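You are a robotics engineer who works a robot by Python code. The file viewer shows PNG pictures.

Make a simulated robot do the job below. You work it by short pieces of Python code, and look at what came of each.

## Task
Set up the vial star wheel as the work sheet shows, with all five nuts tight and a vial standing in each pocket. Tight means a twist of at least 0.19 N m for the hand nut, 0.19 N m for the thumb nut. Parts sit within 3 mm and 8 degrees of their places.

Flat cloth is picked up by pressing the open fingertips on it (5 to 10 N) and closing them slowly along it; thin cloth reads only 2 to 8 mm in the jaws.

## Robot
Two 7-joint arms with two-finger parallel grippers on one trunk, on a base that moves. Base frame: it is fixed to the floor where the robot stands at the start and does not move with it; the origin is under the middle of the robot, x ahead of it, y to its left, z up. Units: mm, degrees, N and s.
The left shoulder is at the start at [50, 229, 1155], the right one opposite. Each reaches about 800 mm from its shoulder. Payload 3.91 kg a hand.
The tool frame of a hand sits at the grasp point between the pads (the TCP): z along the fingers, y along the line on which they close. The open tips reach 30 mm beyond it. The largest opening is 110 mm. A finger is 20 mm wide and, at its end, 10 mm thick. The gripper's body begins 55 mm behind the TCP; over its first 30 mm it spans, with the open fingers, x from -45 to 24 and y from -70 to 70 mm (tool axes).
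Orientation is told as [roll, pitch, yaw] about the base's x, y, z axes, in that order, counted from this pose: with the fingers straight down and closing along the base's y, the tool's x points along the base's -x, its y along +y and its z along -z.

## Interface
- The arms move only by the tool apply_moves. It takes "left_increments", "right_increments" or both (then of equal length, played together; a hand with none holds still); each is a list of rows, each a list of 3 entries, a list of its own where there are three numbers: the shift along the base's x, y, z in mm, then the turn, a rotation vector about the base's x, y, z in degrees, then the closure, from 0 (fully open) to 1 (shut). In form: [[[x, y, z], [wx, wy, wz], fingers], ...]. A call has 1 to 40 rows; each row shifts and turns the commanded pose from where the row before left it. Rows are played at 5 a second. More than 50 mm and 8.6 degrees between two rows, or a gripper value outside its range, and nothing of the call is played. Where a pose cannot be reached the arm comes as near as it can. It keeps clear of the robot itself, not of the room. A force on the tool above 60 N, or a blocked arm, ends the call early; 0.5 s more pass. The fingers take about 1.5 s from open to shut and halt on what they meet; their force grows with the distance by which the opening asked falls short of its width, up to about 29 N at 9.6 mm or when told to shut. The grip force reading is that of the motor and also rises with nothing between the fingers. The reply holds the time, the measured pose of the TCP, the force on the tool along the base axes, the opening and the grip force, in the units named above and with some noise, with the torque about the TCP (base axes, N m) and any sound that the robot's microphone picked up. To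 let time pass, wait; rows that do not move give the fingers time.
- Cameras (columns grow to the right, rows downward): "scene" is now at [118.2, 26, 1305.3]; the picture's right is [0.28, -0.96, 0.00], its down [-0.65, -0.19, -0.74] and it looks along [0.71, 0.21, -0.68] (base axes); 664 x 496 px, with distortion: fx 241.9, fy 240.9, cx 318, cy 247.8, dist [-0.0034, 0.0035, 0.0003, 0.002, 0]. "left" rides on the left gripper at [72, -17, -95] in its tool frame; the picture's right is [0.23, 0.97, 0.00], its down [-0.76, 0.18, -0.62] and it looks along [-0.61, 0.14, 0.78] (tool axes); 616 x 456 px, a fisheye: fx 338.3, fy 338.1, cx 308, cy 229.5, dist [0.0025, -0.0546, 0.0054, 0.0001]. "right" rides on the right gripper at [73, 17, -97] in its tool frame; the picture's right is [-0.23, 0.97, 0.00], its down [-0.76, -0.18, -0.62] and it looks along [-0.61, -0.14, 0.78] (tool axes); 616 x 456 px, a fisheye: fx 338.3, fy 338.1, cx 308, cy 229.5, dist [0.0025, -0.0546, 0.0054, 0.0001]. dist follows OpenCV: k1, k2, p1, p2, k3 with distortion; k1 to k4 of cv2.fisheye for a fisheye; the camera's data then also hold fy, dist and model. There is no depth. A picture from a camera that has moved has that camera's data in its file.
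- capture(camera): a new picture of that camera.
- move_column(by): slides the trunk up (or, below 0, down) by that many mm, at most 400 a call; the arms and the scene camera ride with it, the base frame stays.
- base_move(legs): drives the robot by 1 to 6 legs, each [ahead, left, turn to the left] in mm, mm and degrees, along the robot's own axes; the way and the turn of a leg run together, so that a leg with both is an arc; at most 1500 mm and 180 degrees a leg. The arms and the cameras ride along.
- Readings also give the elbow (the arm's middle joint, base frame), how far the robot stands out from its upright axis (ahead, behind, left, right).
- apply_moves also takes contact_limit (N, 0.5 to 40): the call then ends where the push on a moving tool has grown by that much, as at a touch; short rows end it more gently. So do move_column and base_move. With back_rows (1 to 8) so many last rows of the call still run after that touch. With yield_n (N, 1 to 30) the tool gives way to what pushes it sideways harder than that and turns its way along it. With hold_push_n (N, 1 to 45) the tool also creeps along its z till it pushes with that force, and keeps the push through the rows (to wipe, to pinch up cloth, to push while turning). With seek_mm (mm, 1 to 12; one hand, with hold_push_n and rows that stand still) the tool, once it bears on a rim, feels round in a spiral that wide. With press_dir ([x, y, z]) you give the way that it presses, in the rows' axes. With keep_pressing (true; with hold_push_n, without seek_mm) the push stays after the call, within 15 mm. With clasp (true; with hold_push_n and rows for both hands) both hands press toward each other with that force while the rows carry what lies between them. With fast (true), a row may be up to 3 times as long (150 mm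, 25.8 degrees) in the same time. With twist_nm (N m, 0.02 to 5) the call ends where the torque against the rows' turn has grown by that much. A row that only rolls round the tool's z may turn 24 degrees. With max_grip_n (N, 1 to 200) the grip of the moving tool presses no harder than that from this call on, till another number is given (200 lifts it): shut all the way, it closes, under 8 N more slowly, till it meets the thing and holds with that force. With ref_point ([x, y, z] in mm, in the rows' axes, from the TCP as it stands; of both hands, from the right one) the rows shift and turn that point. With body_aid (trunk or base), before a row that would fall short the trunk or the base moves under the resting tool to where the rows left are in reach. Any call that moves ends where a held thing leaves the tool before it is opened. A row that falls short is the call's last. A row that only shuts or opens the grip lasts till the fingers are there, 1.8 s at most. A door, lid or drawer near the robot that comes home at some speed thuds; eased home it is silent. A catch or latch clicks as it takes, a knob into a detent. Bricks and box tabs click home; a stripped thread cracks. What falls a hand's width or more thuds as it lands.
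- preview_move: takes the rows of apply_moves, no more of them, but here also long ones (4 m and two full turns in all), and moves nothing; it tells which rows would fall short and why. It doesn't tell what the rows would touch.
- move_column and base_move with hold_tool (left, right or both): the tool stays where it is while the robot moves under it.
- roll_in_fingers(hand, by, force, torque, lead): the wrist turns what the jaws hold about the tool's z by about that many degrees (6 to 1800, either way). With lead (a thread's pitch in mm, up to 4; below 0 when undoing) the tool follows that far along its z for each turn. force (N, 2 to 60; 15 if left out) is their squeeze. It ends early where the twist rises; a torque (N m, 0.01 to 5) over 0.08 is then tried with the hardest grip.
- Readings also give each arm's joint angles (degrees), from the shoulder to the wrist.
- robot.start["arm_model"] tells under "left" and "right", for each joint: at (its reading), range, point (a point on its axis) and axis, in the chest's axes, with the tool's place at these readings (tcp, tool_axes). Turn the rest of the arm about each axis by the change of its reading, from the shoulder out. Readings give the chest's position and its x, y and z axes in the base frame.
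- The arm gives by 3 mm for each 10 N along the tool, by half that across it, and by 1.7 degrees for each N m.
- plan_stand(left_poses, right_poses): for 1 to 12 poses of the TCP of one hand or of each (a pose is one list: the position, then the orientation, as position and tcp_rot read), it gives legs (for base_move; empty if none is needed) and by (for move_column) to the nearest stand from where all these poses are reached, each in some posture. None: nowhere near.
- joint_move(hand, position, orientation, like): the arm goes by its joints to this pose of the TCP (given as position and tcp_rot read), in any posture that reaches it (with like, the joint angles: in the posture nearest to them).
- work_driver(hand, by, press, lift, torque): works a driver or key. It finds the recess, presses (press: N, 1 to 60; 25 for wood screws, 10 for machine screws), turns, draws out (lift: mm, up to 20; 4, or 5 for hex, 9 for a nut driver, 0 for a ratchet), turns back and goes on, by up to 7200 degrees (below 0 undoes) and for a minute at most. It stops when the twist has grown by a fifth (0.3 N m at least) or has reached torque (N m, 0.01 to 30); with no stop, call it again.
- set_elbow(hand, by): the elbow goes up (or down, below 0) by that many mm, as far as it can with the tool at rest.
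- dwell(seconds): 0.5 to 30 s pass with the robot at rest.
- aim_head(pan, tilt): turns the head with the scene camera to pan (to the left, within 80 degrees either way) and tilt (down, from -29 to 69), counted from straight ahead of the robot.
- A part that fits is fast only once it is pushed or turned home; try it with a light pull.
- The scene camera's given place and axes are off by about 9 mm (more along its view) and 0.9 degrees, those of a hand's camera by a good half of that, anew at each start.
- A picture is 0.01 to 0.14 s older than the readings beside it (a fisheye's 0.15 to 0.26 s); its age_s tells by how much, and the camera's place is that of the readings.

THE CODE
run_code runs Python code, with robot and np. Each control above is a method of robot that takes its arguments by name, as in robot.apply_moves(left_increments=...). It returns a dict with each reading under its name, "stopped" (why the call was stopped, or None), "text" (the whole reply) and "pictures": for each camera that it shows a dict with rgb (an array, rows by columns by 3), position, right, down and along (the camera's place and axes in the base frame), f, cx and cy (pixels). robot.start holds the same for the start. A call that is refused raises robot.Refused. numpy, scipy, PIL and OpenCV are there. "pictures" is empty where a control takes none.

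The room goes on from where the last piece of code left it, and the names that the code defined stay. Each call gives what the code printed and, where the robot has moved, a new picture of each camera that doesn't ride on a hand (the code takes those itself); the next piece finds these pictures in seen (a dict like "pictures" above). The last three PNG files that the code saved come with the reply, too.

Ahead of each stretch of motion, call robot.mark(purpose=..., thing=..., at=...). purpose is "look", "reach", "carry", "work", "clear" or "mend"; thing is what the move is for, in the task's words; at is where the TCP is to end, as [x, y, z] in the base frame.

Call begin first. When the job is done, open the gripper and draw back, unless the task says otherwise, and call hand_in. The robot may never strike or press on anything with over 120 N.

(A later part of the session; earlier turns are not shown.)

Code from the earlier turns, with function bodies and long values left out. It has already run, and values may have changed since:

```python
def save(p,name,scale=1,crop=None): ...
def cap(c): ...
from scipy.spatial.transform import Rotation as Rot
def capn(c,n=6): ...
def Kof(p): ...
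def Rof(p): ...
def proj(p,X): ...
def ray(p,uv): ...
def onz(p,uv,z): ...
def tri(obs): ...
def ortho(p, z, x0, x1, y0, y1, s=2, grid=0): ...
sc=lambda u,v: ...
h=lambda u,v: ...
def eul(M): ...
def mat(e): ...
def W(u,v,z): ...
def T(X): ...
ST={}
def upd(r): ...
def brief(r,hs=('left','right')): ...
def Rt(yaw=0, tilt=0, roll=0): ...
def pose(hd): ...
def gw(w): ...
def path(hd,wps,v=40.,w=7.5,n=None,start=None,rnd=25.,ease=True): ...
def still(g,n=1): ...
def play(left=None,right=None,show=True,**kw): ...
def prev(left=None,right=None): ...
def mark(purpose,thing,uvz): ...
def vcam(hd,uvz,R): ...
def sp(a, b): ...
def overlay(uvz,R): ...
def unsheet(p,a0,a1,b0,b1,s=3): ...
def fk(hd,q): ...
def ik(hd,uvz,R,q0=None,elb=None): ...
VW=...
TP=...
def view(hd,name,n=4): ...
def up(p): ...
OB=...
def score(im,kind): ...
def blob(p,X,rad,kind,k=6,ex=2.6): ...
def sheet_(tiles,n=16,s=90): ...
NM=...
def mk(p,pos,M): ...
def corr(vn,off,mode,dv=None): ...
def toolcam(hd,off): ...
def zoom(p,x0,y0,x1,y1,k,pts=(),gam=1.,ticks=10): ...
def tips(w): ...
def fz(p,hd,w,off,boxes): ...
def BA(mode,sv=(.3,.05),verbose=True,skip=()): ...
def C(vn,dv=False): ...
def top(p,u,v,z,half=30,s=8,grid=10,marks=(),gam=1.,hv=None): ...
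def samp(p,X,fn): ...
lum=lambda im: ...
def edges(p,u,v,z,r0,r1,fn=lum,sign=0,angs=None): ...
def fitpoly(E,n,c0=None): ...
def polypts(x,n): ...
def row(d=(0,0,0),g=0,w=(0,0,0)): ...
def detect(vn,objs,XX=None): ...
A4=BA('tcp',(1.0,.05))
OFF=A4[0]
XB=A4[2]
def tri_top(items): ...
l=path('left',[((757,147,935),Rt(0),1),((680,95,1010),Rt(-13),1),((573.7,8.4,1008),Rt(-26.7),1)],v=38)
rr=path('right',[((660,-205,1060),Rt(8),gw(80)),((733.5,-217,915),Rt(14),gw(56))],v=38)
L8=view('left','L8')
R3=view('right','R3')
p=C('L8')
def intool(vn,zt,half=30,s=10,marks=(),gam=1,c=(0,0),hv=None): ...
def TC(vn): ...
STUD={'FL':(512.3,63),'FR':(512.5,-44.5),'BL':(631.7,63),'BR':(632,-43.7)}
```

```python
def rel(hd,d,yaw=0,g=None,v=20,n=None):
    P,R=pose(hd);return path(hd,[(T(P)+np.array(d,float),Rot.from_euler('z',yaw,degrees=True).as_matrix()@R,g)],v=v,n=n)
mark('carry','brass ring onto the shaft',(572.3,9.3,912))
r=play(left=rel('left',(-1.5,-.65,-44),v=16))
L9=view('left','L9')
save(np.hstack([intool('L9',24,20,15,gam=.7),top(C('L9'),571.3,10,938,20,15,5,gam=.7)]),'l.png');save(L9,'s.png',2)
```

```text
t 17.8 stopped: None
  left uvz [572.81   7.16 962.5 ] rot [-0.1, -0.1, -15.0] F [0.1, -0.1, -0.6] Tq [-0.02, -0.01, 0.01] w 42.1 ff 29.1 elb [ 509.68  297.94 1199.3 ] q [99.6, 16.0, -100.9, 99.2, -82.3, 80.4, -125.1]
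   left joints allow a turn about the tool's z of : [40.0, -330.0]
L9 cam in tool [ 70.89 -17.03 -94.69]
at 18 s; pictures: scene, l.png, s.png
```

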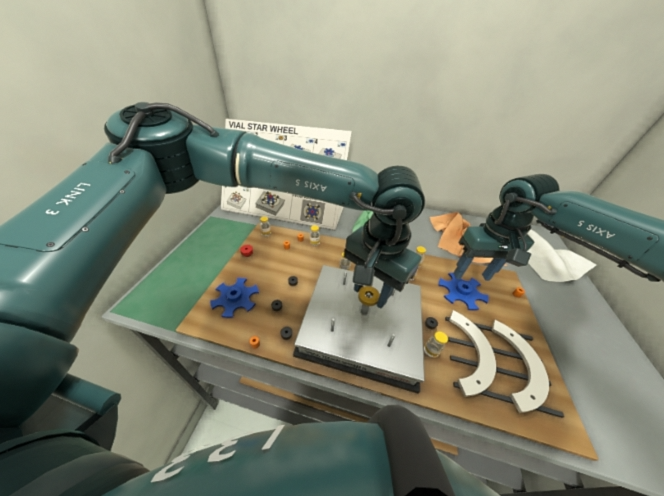

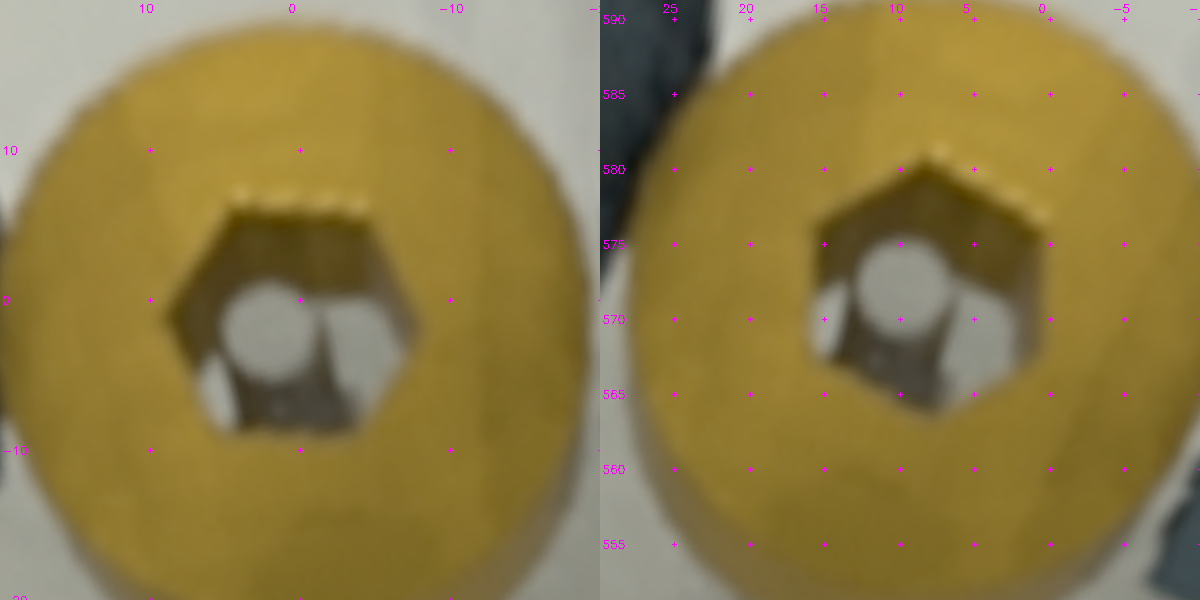

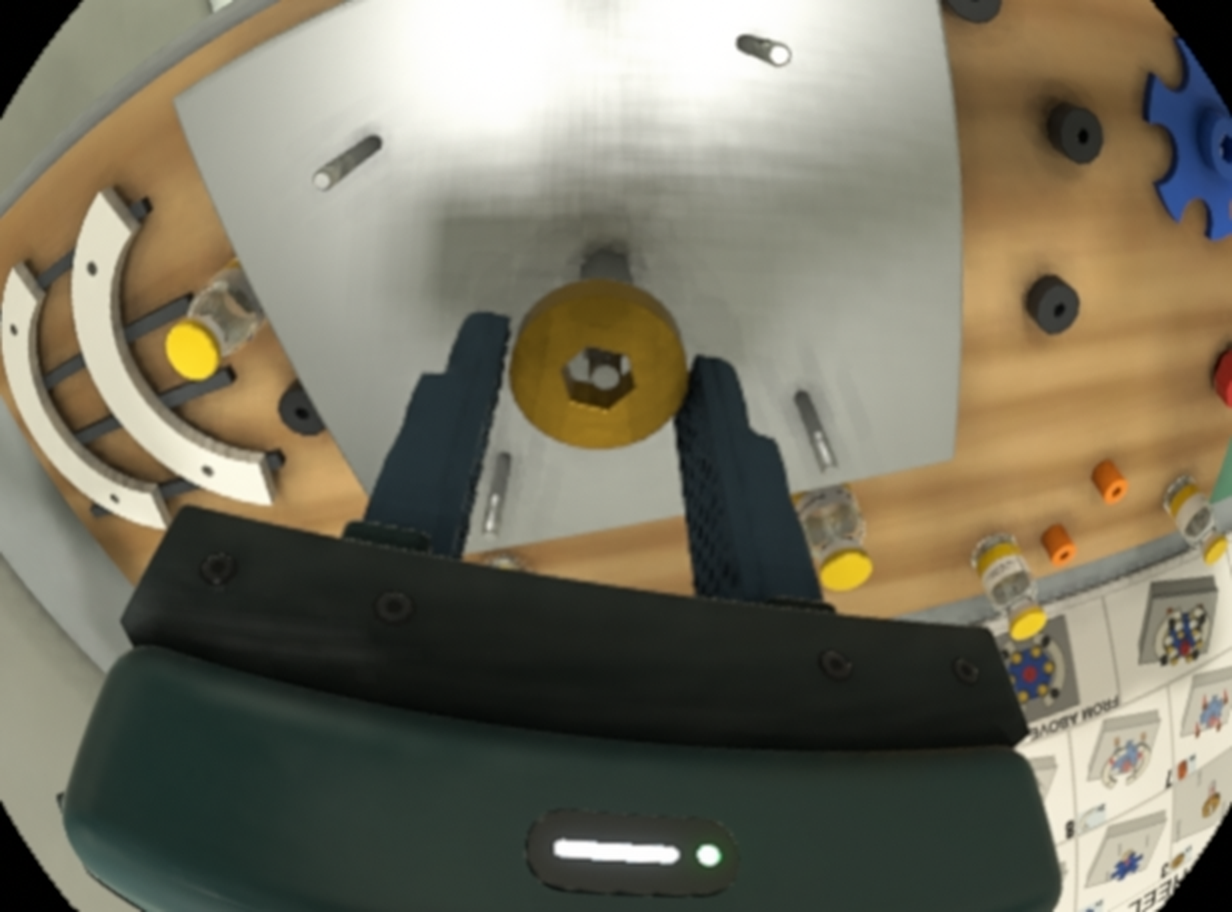

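```python
r=play(left=[row((.1,1.8,-1),1),row((0,0,-1),1)]+[row((0,0,-3),1)]*3+[row((0,0,-5),1)]*9,contact_limit=7)
L10=view('left','L10')
save(L10,'s.png',2)
```

```text
t 21.4 stopped: stopped in row 14 (left hand): the force on the tool changed by as much as was asked; the commanded pose now lies on the row's line, as far along as the tool got
  left uvz [573.27   9.83 912.2 ] rot [-0.1, -0.1, -15.0] F [0.4, 0.5, 1.0] Tq [0.03, 0.02, 0.01] w 42.1 ff 28.5 elb [ 514.07  292.61 1172.9 ] q [94.6, 15.4, -104.4, 98.5, -87.7, 76.2, -124.6]
   left joints allow a turn about the tool's z of : [40.0, -300.0]
   stopped in row 14 (left hand) : the force on the tool changed by as much as was asked; the commanded pose now lies on the row's line, as far along as the tool got
L10 cam in tool [ 71.48 -17.91 -94.69]
at 21 s; pictures: scene, s.png
```

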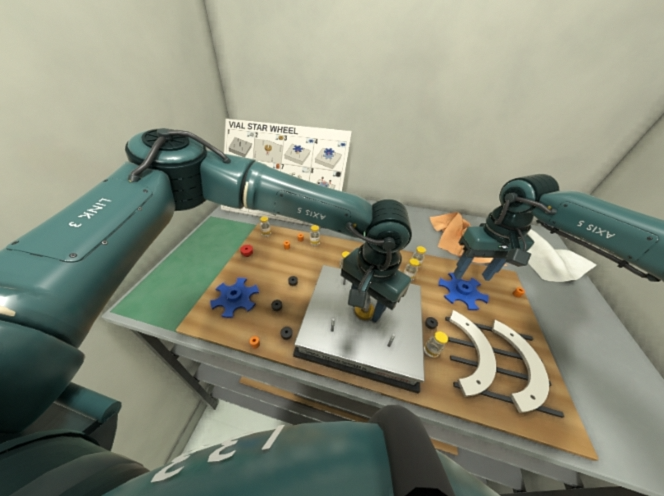

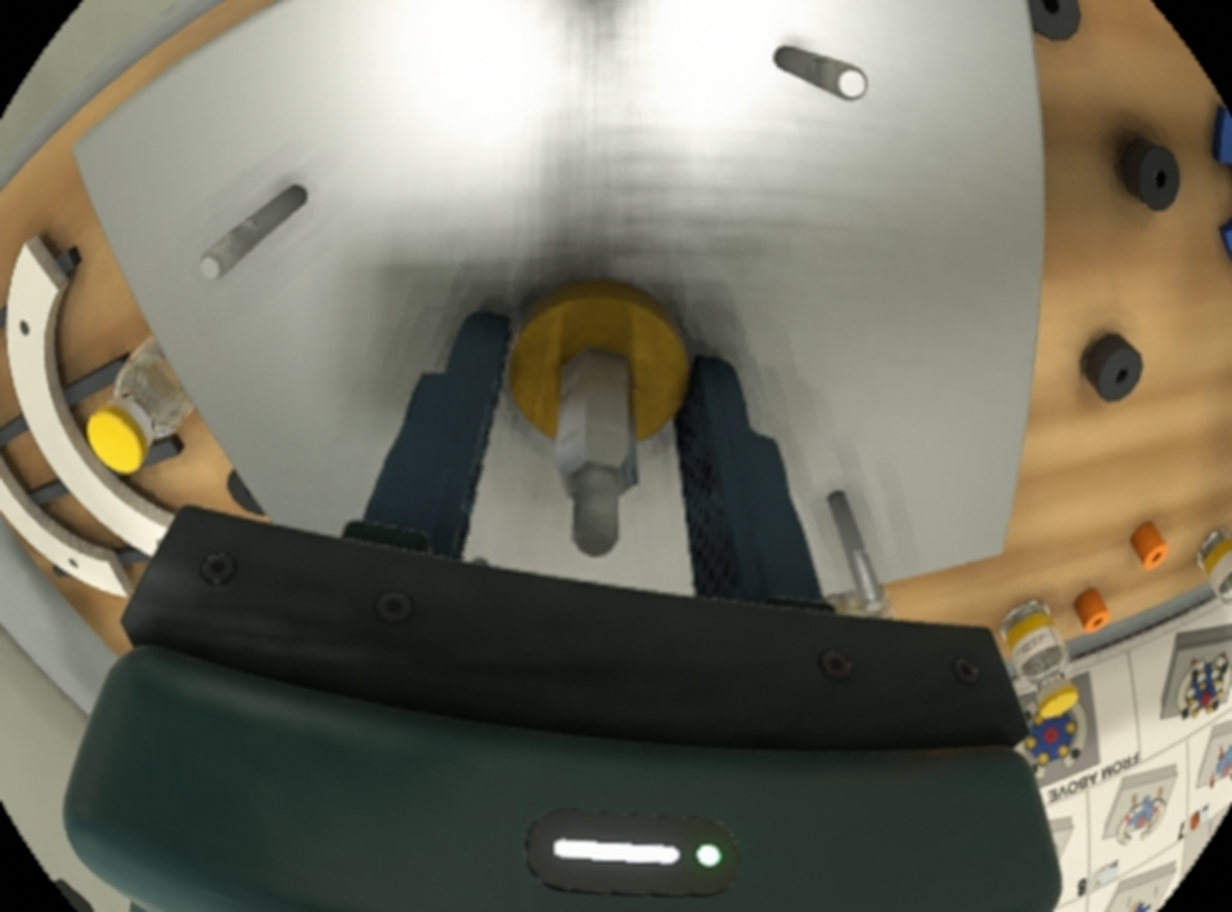

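```python
blue=lambda im:(im[...,2]-im[...,0])/(im[...,2]+im[...,0]+10)
def wheelfit(p,u,v,z,th0):
    # outer rim of the teeth and pocket arcs
    angs=np.concatenate([th0+60*k+np.arange(-9,9.1,1.5) for k in range(6)])
    E,g=edges(p,u,v,z,50,62,fn=blue,sign=-1,angs=angs);x,e=fitpoly(E[g>np.median(g)*.4],0,(u,v))
    cs=[]
    for k in range(6):
        t=th0+30+60*k;c=x[:2]+50*np.array([np.cos(np.radians(t)),np.sin(np.radians(t))])
        E,g=edges(p,*c,z,11,21,fn=blue,sign=1,angs=t+180+np.arange(-85,86,4));y,e2=fitpoly(E,0,c)
        d=y[:2]-x[:2];cs.append([(np.degrees(np.arctan2(d[1],d[0]))-30-60*k+180)%360-180,np.hypot(*d),y[2],e2])
    return x,e,np.array(cs)
p=C('R3')
x,e,cs=wheelfit(p,733.5,-217,833,14);print(x,e);print(cs)
for z in(845,847,849):
    E,g=edges(p,733.5,-217,z,4.5,11,sign=1);xh,e=fitpoly(E,6);print(z,xh,e)
E,g=edges(p,733.5,-217,847,4.5,11,sign=1);xh,e=fitpoly(E,6)
save(np.hstack([top(p,733.5,-217,847,25,12,5,marks=[polypts(xh,6),(xh[0],xh[1],17)],gam=.8),top(p,733.5,-217,833,60,5,10,marks=[(x[0],x[1],x[2]),(x[0],x[1],17)])]),'r.png')
save(np.vstack([np.hstack([top(C(vn),*STUD[k],917,8,18,5,marks=[(*STUD[k],2.5)]) for k in STUD]) for vn in('L9','L10')]),'l.png')
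```

```text
[ 735.37 -218.22   56.54    0.  ] 0.1479075333693416
[[17.19 49.62 14.56  0.13]
 [18.15 49.57 14.63  0.1 ]
 [17.8  50.76 15.44  0.05]
 [16.83 49.47 14.36  0.09]
 [17.27 49.17 14.13  0.16]
 [17.49 50.89 15.45  0.11]]
845 [ 735.69 -218.34    7.52  -11.98] 0.08726371144031386
847 [ 734.75 -218.32    7.44  -12.54] 0.08645888689799897
849 [ 733.82 -218.29    7.36  -12.47] 0.08815937058783341
at 21 s; pictures: r.png, l.png
```

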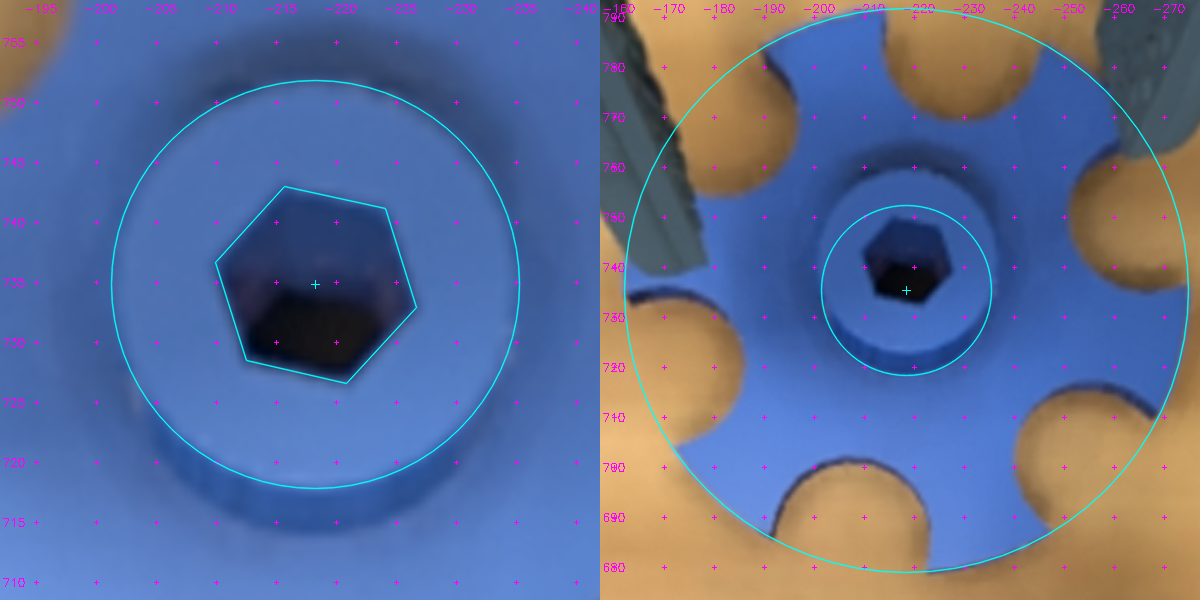

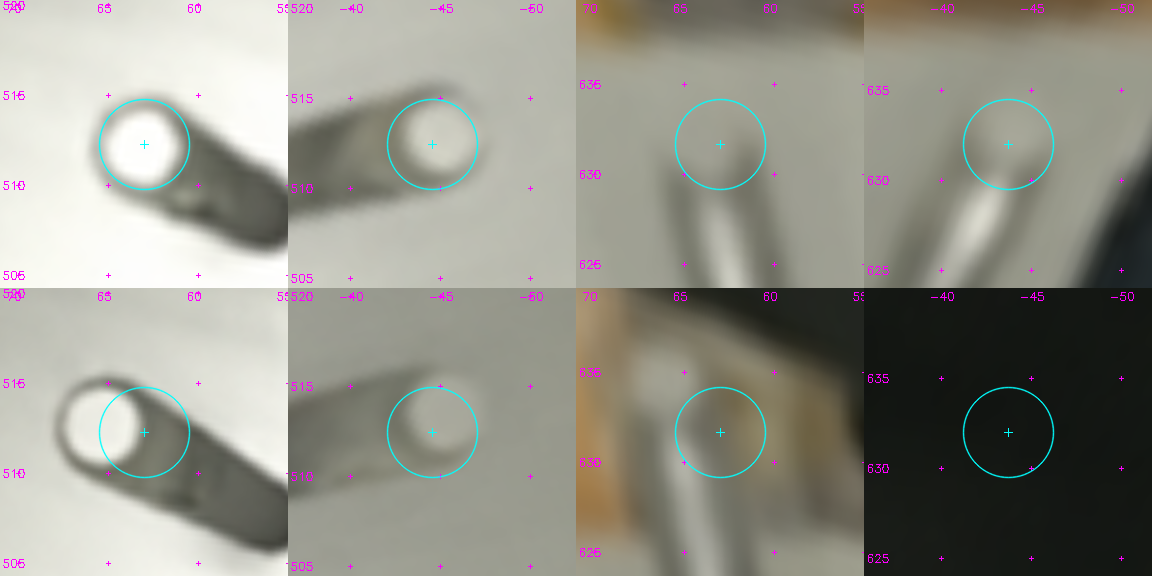

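```python
mark('clear','brass ring on the shaft',(573,10,985))
r=play(left=still(gw(58)),show=False)
mark('reach','star wheels',(734.8,-218.3,866))
l=path('left',[((573.3,9.8,985),None,None),((560,200,990),Rt(0),None),((555.5,309,912),Rt(13),gw(56))],v=40)
rr=path('right',[((734.8,-218.3,890),Rt(17.5),None),((734.8,-218.3,866.5),None,gw(50))],v=14,rnd=6)
r=play(l,rr)
L11=view('left','L11');R4=view('right','R4')
p=C('R4');E,g=edges(p,734.8,-218.3,847,4.5,11,sign=1);xh,e=fitpoly(E,6);print('B',xh,e)
p=C('L11');E,g=edges(p,555.5,309,847,4.5,11,sign=1);xa,e=fitpoly(E,6);print('A',xa,e)
x,e,cs=wheelfit(p,555.5,309,834,13);print(x,e);print(cs)
save(L11,'l.png',2);save(R4,'r.png',2)
```

```text
t 25.0 stopped: None
  left uvz [554.36 309.5  911.1 ] rot [-0.2, -0.1, 25.2] F [-0.5, 0.2, -0.5] Tq [-0.03, -0.04, 0.01] w 56.0 ff 0.0 elb [ 343.86  513.43 1161.9 ] q [96.1, 68.4, -107.7, 116.0, -93.3, 78.1, -119.2]
  right uvz [ 737.35 -216.74  868.8 ] rot [0.1, -0.1, 29.7] F [-0.6, 0.2, 3.3] Tq [-0.08, -0.06, 0.03] w 49.7 ff 0.1 elb [ 482.16 -368.3  1108.9 ] q [81.1, 30.9, -92.9, 65.0, -93.8, 80.0, -163.2]
   left joints allow a turn about the tool's z of : [50.0, -290.0]
   right joints allow a turn about the tool's z of : [330.0, -10.0]
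L11 cam in tool [ 70.26 -16.82 -94.86]
R4 cam in tool [ 73.75  17.11 -94.9 ]
B [ 737.53 -216.78    7.48  -12.54] 0.09111683763680833
A [555.36 310.08   7.42 -17.63] 0.09453425374971669
[555.34 310.14  56.54   0.  ] 0.12438467580712498
[[12.28 50.01 14.9   0.11]
 [12.97 49.74 14.29  0.17]
 [13.06 49.68 14.63  0.06]
 [12.34 50.39 15.25  0.06]
 [12.23 48.85 14.16  0.12]
 [12.47 49.82 14.78  0.15]]
at 25 s; pictures: scene, l.png, r.png
```

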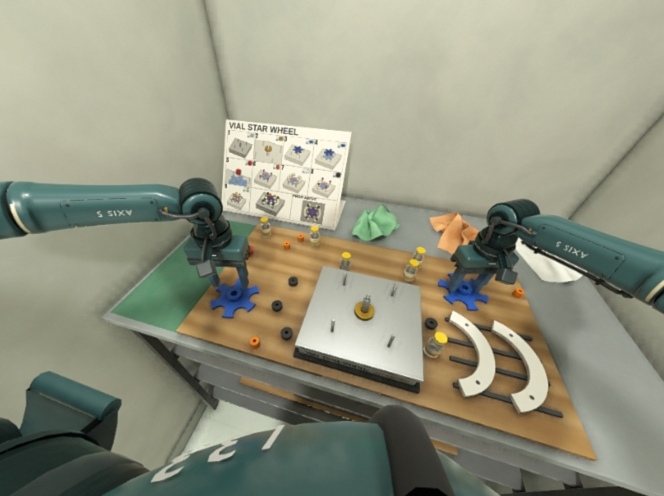

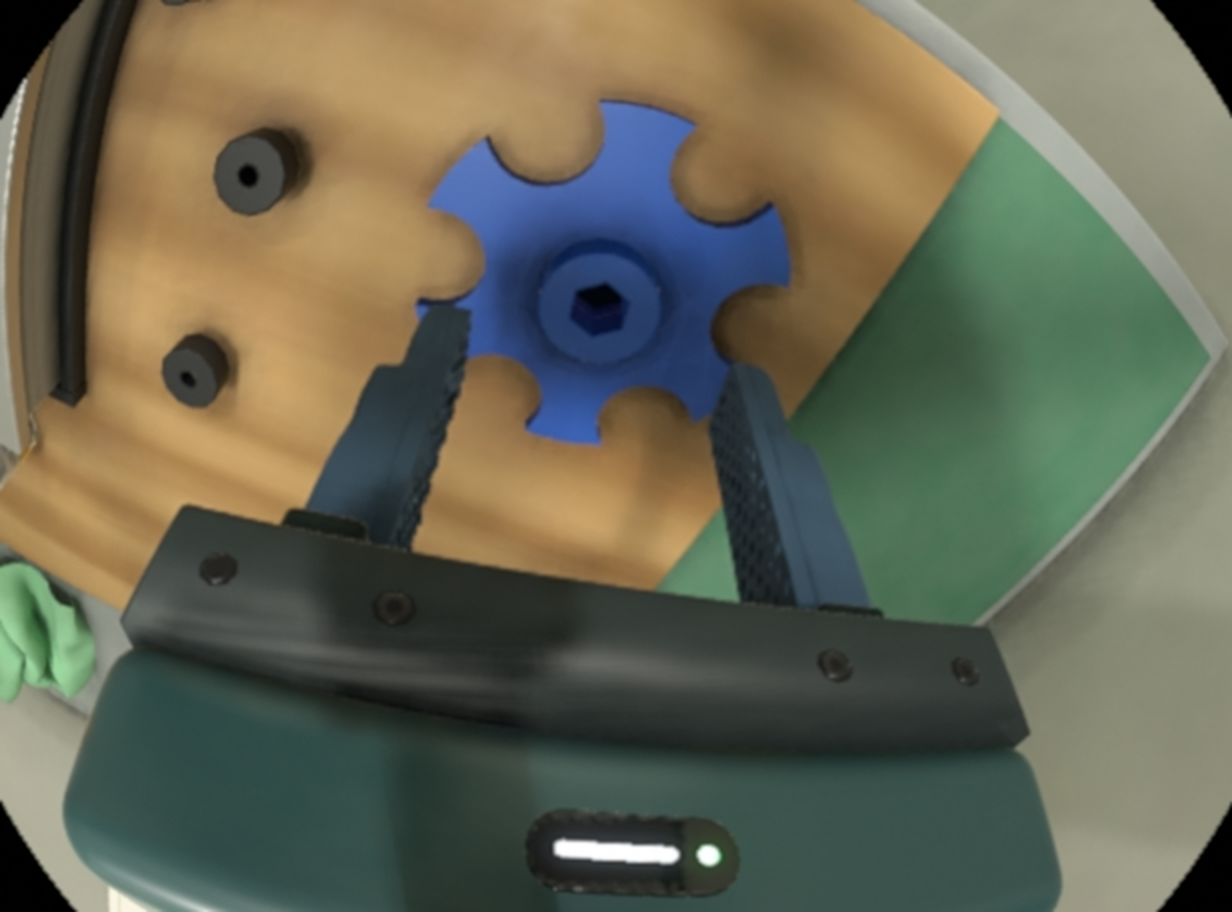

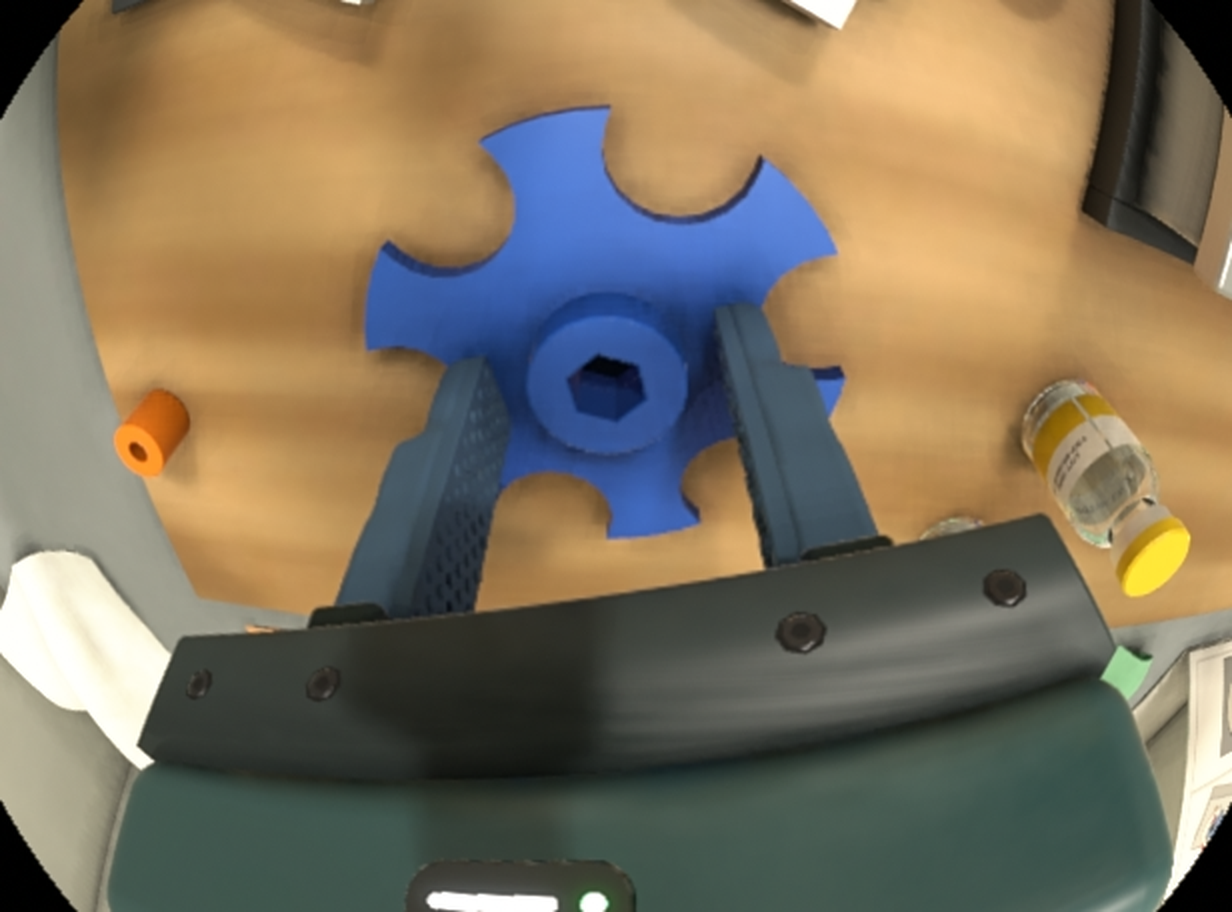

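```python
def setyaw(hd,yaw): # rotation to a given table yaw, upright
    return Rt(yaw)
mark('reach','star wheels',(555.4,310.1,869))
l=path('left',[((555.4,310.1,869.3),Rt(12.4),gw(50))],v=12)
rr=[row((0,0,1.3),gw(44))]+still(1.0,len(l)-1)
r=play(l,rr)
L12=view('left','L12');R5=view('right','R5')
p=C('L12');E,g=edges(p,555.5,310,847,4.5,11,sign=1);xa,e=fitpoly(E,6);print('A',xa,e)
q=TC('R5');E,g=edges(q,0,0,-22,4.5,11,sign=1);xh,e=fitpoly(E,6);print('B in tool',xh,e)
save(L12,'l.png',2);save(R5,'r.png',2)
```

```text
t 26.6 stopped: None
  left uvz [555.76 309.82 869.8 ] rot [0.1, -0.1, 24.6] F [0.1, -0.6, 0.6] Tq [-0.02, -0.02, 0.02] w 49.9 ff 0.0 elb [ 352.35  508.15 1157.2 ] q [95.5, 66.4, -114.0, 114.2, -96.0, 71.9, -118.9]
  right uvz [ 737.25 -216.72  869.  ] rot [0.0, 0.0, 29.6] F [-0.3, 0.5, -0.1] Tq [0.01, 0.01, -0.02] w 30.5 ff 28.8 elb [ 481.18 -370.03 1109.3 ] q [81.6, 31.1, -92.8, 65.5, -93.7, 80.5, -162.8]
   left joints allow a turn about the tool's z of : [50.0, -290.0]
   right joints allow a turn about the tool's z of : [330.0, -10.0]
L12 cam in tool [ 71.26 -17.72 -95.16]
R5 cam in tool [ 74.25  17.69 -95.5 ]
A [556.35 311.07   7.44 -17.43] 0.09956763701365112
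B in tool [  0.46  -0.48   7.5  -29.98] 0.10123841261943456
at 27 s; pictures: scene, l.png, r.png
```

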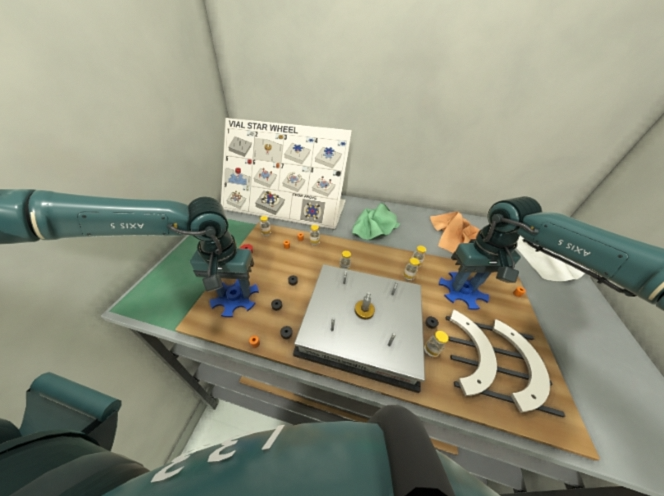

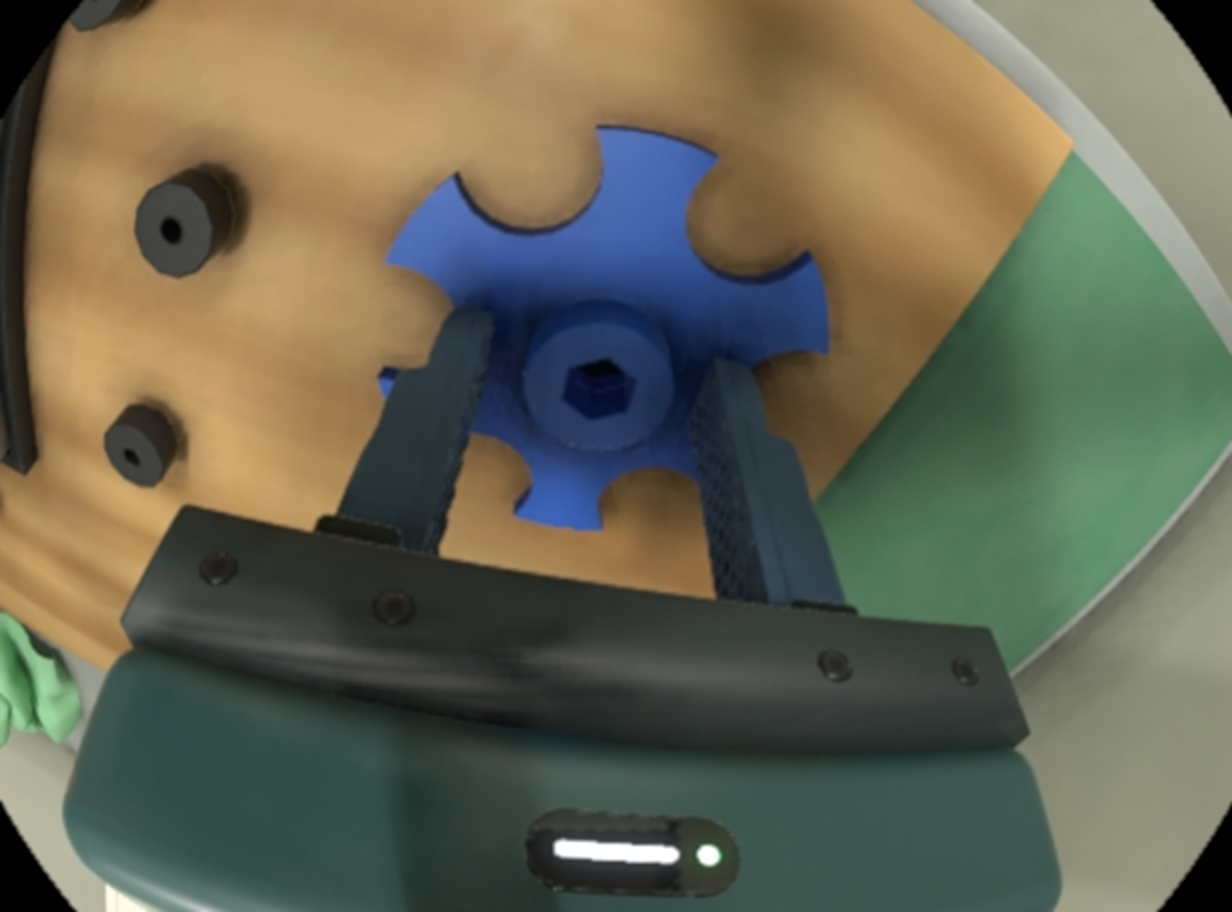

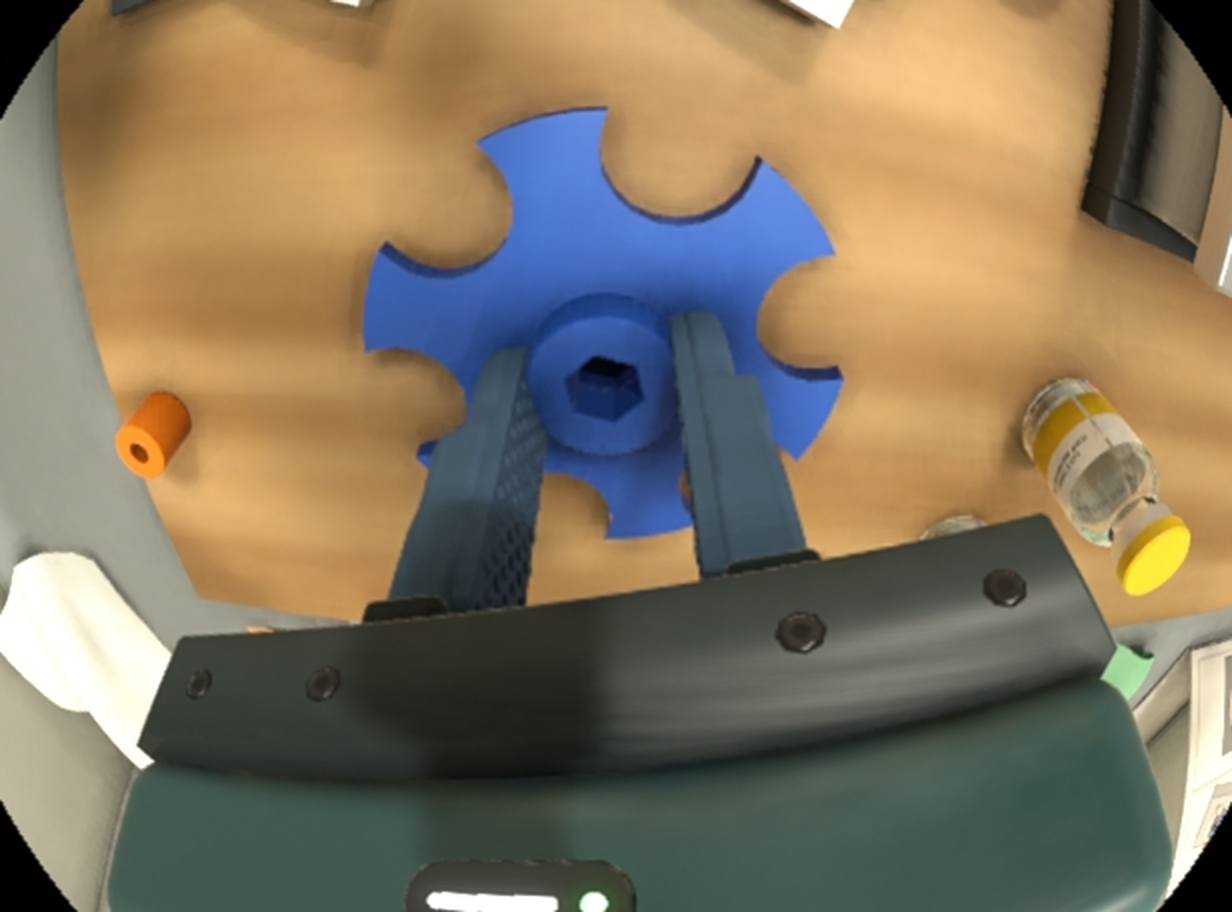

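```python
mark('carry','first star wheel onto the shaft',(572,9.8,928))
rr=path('right',[((736,-216,950),Rt(17),1),((650,-110,998),Rt(8),1),((571.7,10.1,994),Rt(.3),1)],v=38)
l=[row((.3,.7,-.4),gw(44))]+still(1.0,len(rr)-1)
r=play(l,rr)
R6=view('right','R6');L13=view('left','L13')
q=TC('R6');E,g=edges(q,0,0,-22,4.5,11,sign=1);xh,e=fitpoly(E,6);print('B in tool',xh,e)
q=TC('L13');E,g=edges(q,0,0,-22.4,4.5,11,sign=1);xa,e=fitpoly(E,6);print('A in tool',xa,e)
save(R6,'r.png',2)
def studs(vn,z=917,ks=('FL','FR','BL','BR')): return np.hstack([top(C(vn),*STUD[k],z,8,18,5,marks=[(*STUD[k],2.5)]) for k in ks])
save(np.vstack([studs('R6'),studs('R6',878)]),'l.png')
```

```text
t 29.4 stopped: None
  left uvz [555.92 310.09 869.8 ] rot [0.2, 0.0, 24.0] F [0.0, -0.2, 0.3] Tq [0.07, 0.0, -0.01] w 30.4 ff 28.9 elb [ 352.35  508.15 1157.2 ] q [95.1, 66.4, -113.7, 114.1, -96.2, 71.9, -119.5]
  right uvz [569.73   9.04 994.7 ] rot [0.1, 0.0, 12.4] F [0.0, 0.2, -0.6] Tq [0.0, 0.03, -0.02] w 30.3 ff 28.6 elb [ 513.32 -289.04 1171.3 ] q [93.5, 14.8, -88.1, 97.8, -86.2, 92.2, -97.4]
   left joints allow a turn about the tool's z of : [50.0, -290.0]
   right joints allow a turn about the tool's z of : [270.0, -70.0]
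R6 cam in tool [ 72.61  16.85 -95.77]
L13 cam in tool [ 71.29 -17.18 -96.46]
B in tool [ 1.27  0.09  7.1  26.85] 0.3152194514382942
A in tool [ 0.45  0.26  7.42 29.56] 0.10690833149796797
at 29 s; pictures: scene, r.png, l.png
```

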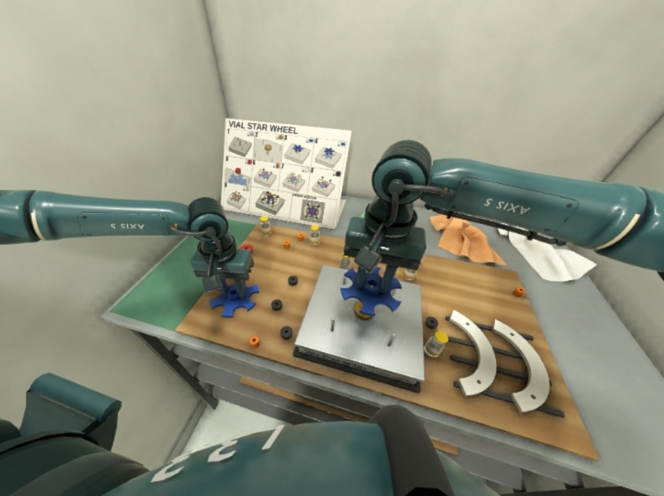

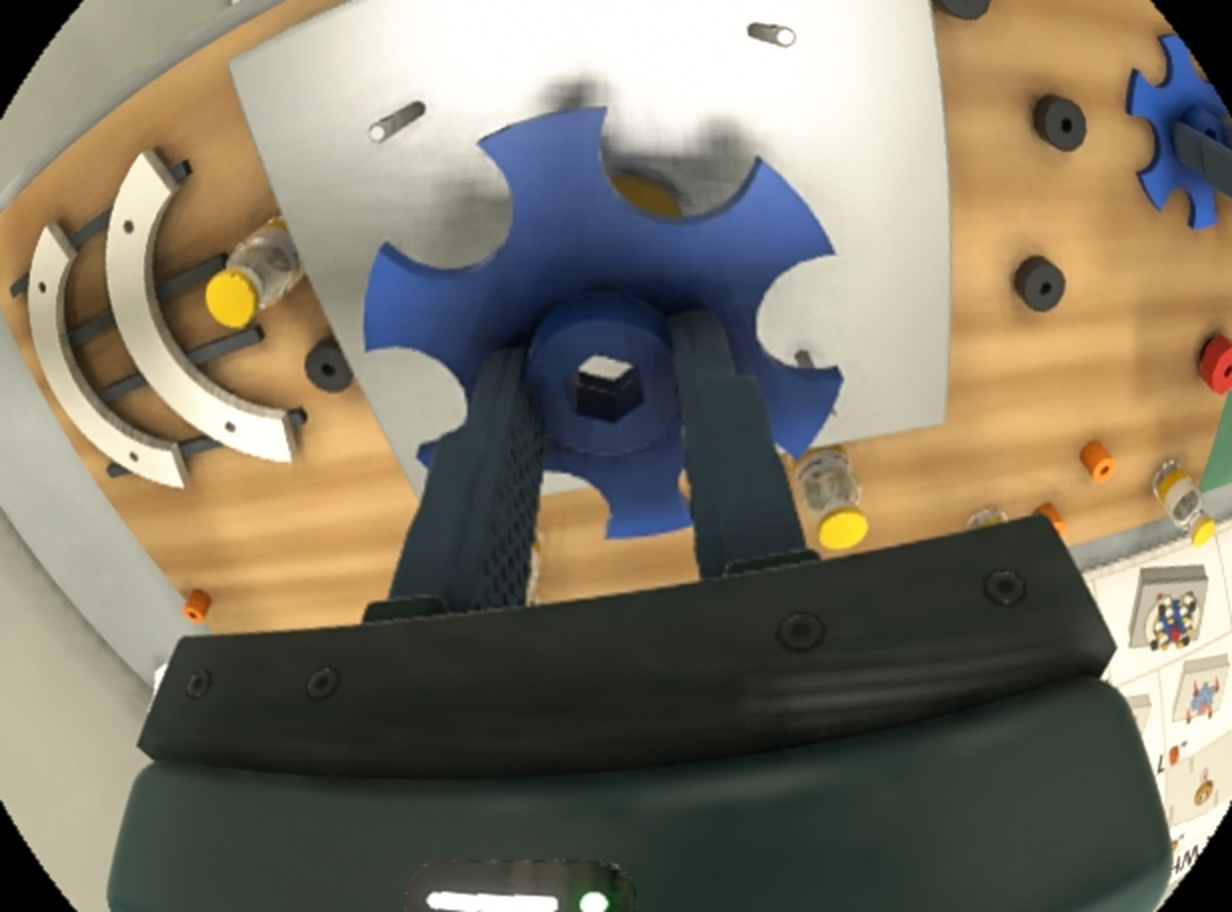

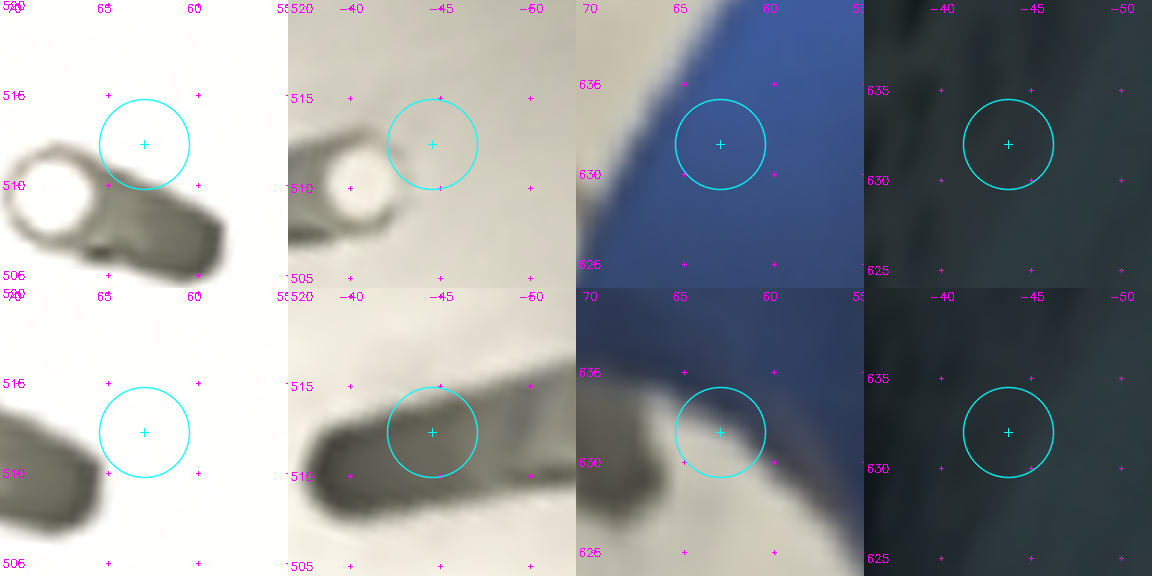

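```python
def offs(vn,objs):
    p=C(vn)
    for on in objs:
        kind,c,rad=OB[on];b=blob(p,XB[on],rad,kind,ex=1.9)
        if b is not None: print(vn,on,(T(onz(p,b[0],XB[on][2]))-T(XB[on]))[:2])
offs('R6',['v3','v6','tn2','tn3','sp2','sp4']);offs('L8',['v3','v6','tn2','tn3','sp2','v2']);offs('R3',['v4','sp4']);offs('R4',['v4','sp4'])
S3=view('scene','S3',6)
save(np.hstack([top(C(v),572,9,878,130,2.5,20) for v in('S2','S3')]),'s.png')
print(ST['chest position'],ST['chest axes'],ST['robot x, y, heading'])
for hd in('left','right'):
    p_,R_,_=fk(hd,ST[hd+'_joint angles']);print(hd,T(p_),T(ST[hd+'_position']))
```

```text
R6 v3 [-1.87  4.28]
R6 v6 [-2.08  3.8 ]
R6 tn2 [-2.24  5.91]
R6 tn3 [-1.58  5.85]
R6 sp2 [-4.25  3.66]
R6 sp4 [-2.87  6.3 ]
L8 v3 [-2.23 -0.81]
L8 v6 [-0.05  0.75]
L8 tn2 [-0.39 -0.9 ]
L8 tn3 [-1.23 -1.51]
L8 sp2 [-2.62 -2.1 ]
L8 v2 [-3.78 -2.2 ]
R3 v4 [-1.9   7.56]
R3 sp4 [ 0.56 -0.29]
R4 v4 [ 3.51 15.11]
R4 sp4 [3.   0.39]
[155.8, 36.0, 1151.1] [[0.9786, 0.2057, 0.0], [-0.2057, 0.9786, -0.0001], [0.0, 0.0001, 1.0]] [160.5, 37.0, 11.8]
left [555.88 309.16 870.  ] [555.92 310.09 869.8 ]
right [569.53   8.56 993.74] [569.73   9.04 994.7 ]
at 29 s; pictures: s.png
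```

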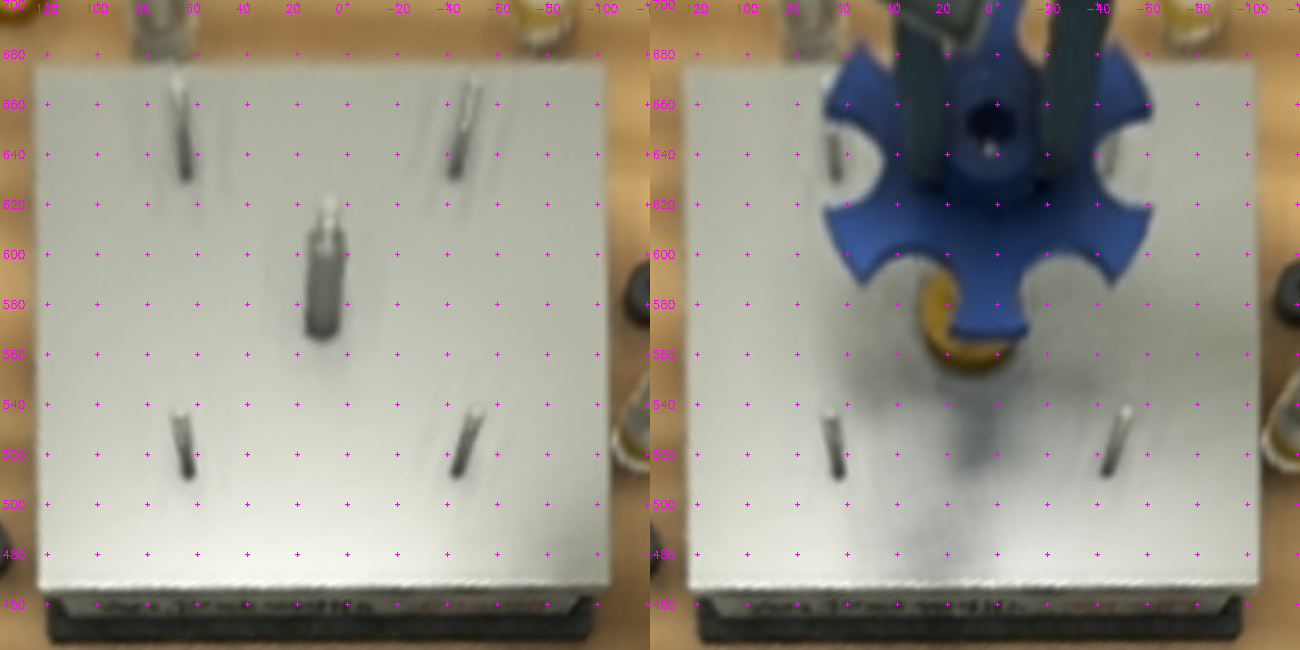

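```python
p=C('S3');print(T(p['position']))
x,e,cs=wheelfit(p,571,5,959.5,0);print(x,e,cs[:,0])
E,g=edges(p,572,9.5,887,16,24,fn=lambda im:(im[...,1]-im[...,2])/(im[...,1]+5),sign=-1,angs=np.arange(60,120,3));print(E[:,1].max()-20)
save(top(p,571,5,959.5,70,7,10,marks=[x[:3]]),'s.png')
```

```text
[ 277.96   30.53 1310.88]
[568.64   9.    55.69   0.  ] 0.5790226005670718 [ 0.1  -0.43  0.51  0.05  0.01 -0.22]
11.350000000000083
at 29 s; pictures: s.png
```

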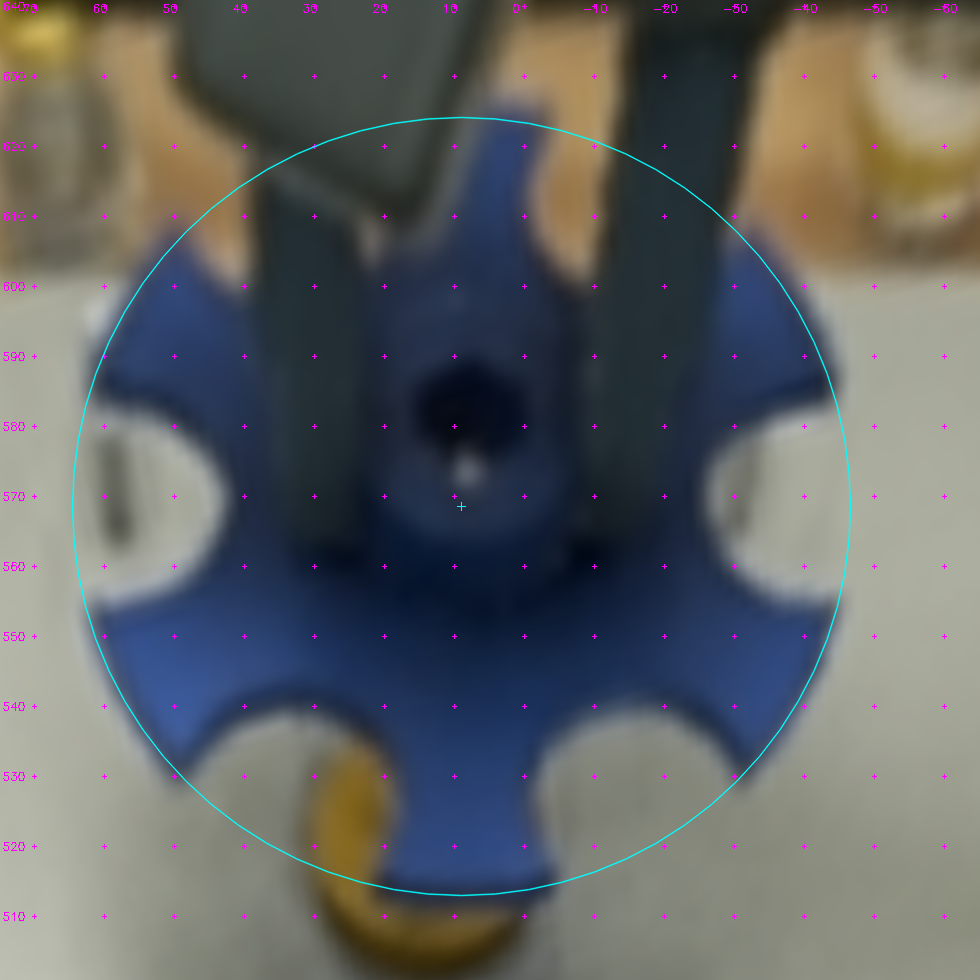

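```python
import time
p=cap('right');print(p['age_s'],T(p['position']),np.abs(p['rgb'].astype(float)-R6['rgb']).mean())
r=upd(robot.dwell(seconds=.5));brief(r,['right'])
R7=view('right','R7');print(T(R7['position']),T(R6['position']))
save(np.vstack([studs('R7'),studs('R7',878)]),'l.png')
```

```text
0.239 [ 497.     25.22 1090.5 ] 6.769552906888433
t 29.9 stopped: None
  right uvz [569.59   8.87 994.4 ] rot [0.2, 0.0, 12.5] F [-0.3, -0.7, -1.1] Tq [-0.05, 0.03, 0.01] w 30.3 ff 28.7 elb [ 513.32 -289.04 1171.3 ] q [93.5, 14.9, -88.1, 97.9, -86.2, 92.1, -97.5]
   left_mean force : [-0.29, -0.24, 0.47]
   right_mean force : [0.03, 0.11, -0.15]
R7 cam in tool [ 72.63  16.95 -95.84]
[ 496.82   24.85 1090.3 ] [ 497.     25.22 1090.5 ]
at 30 s; pictures: scene, l.png
```

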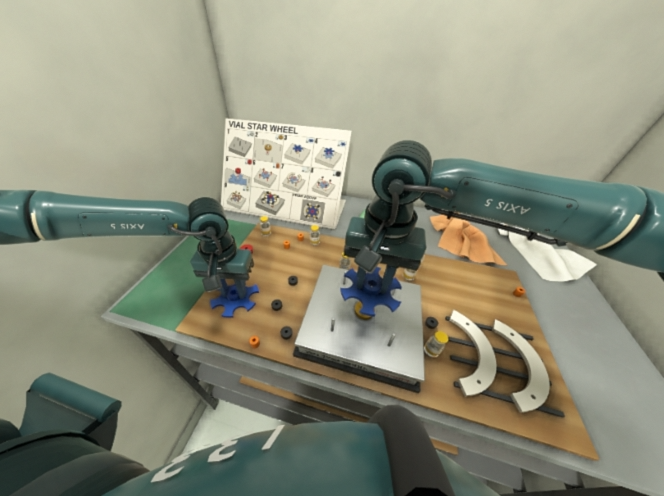

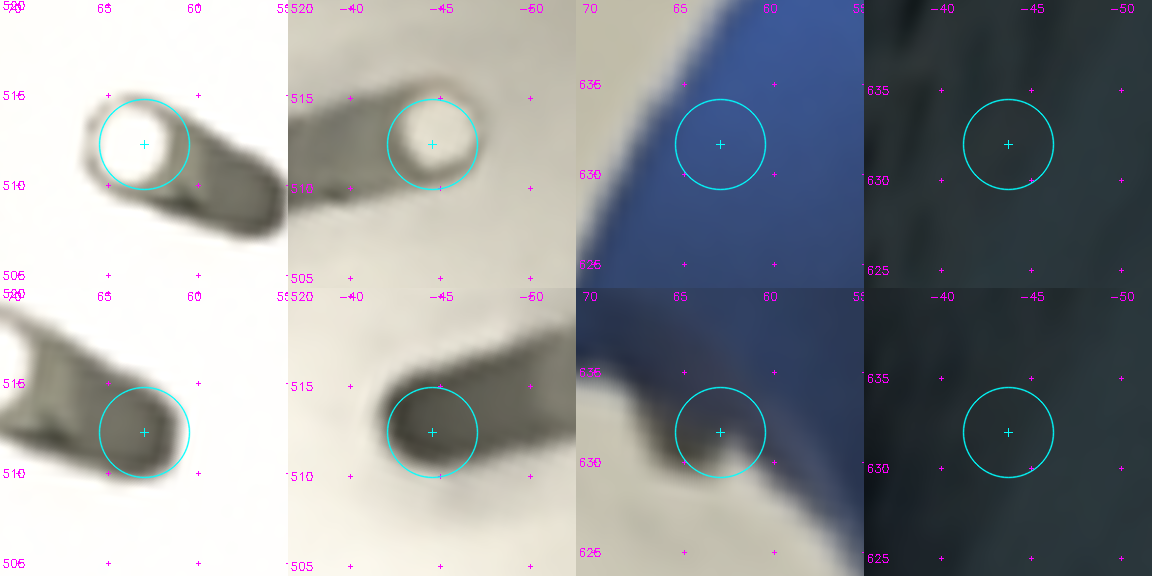

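```python
def view(hd,name,n=3,wait=.35):
    if wait: time.sleep(wait)
    p=capn(hd,n);VW[name]=(hd,p)
    if hd!='scene': TP[name]=pose(hd);p['width']=ST[hd+'_width']
    return p
mark('carry','first star wheel onto the shaft',(572,9.8,928))
r=play(right=path('right',[((571.8,10.4,982),None,1),((571.8,10.4,967),None,1)],v=12,rnd=4))
a_=cap('right');R8=view('right','R8');print(np.abs(a_['rgb'].astype(float)-R8['rgb']).mean())
save(np.vstack([studs('R8'),studs('R8',878)]),'l.png')
save(np.hstack([top(C('R8'),572,10,938,16,18,5,gam=.6),top(C('R8'),572,10,ST['right_position'][2]-22,16,18,5,gam=.6)]),'r.png')
```

```text
t 31.2 stopped: None
  right uvz [572.28  10.45 966.5 ] rot [0.2, 0.0, 12.5] F [0.7, 0.1, -0.4] Tq [0.01, -0.02, 0.02] w 30.3 ff 29.3 elb [ 514.55 -284.7  1156.5 ] q [90.9, 14.5, -90.2, 97.3, -89.1, 89.7, -97.8]
   right joints allow a turn about the tool's z of : [270.0, -70.0]
2.9222784707982075
at 31 s; pictures: scene, l.png, r.png
```

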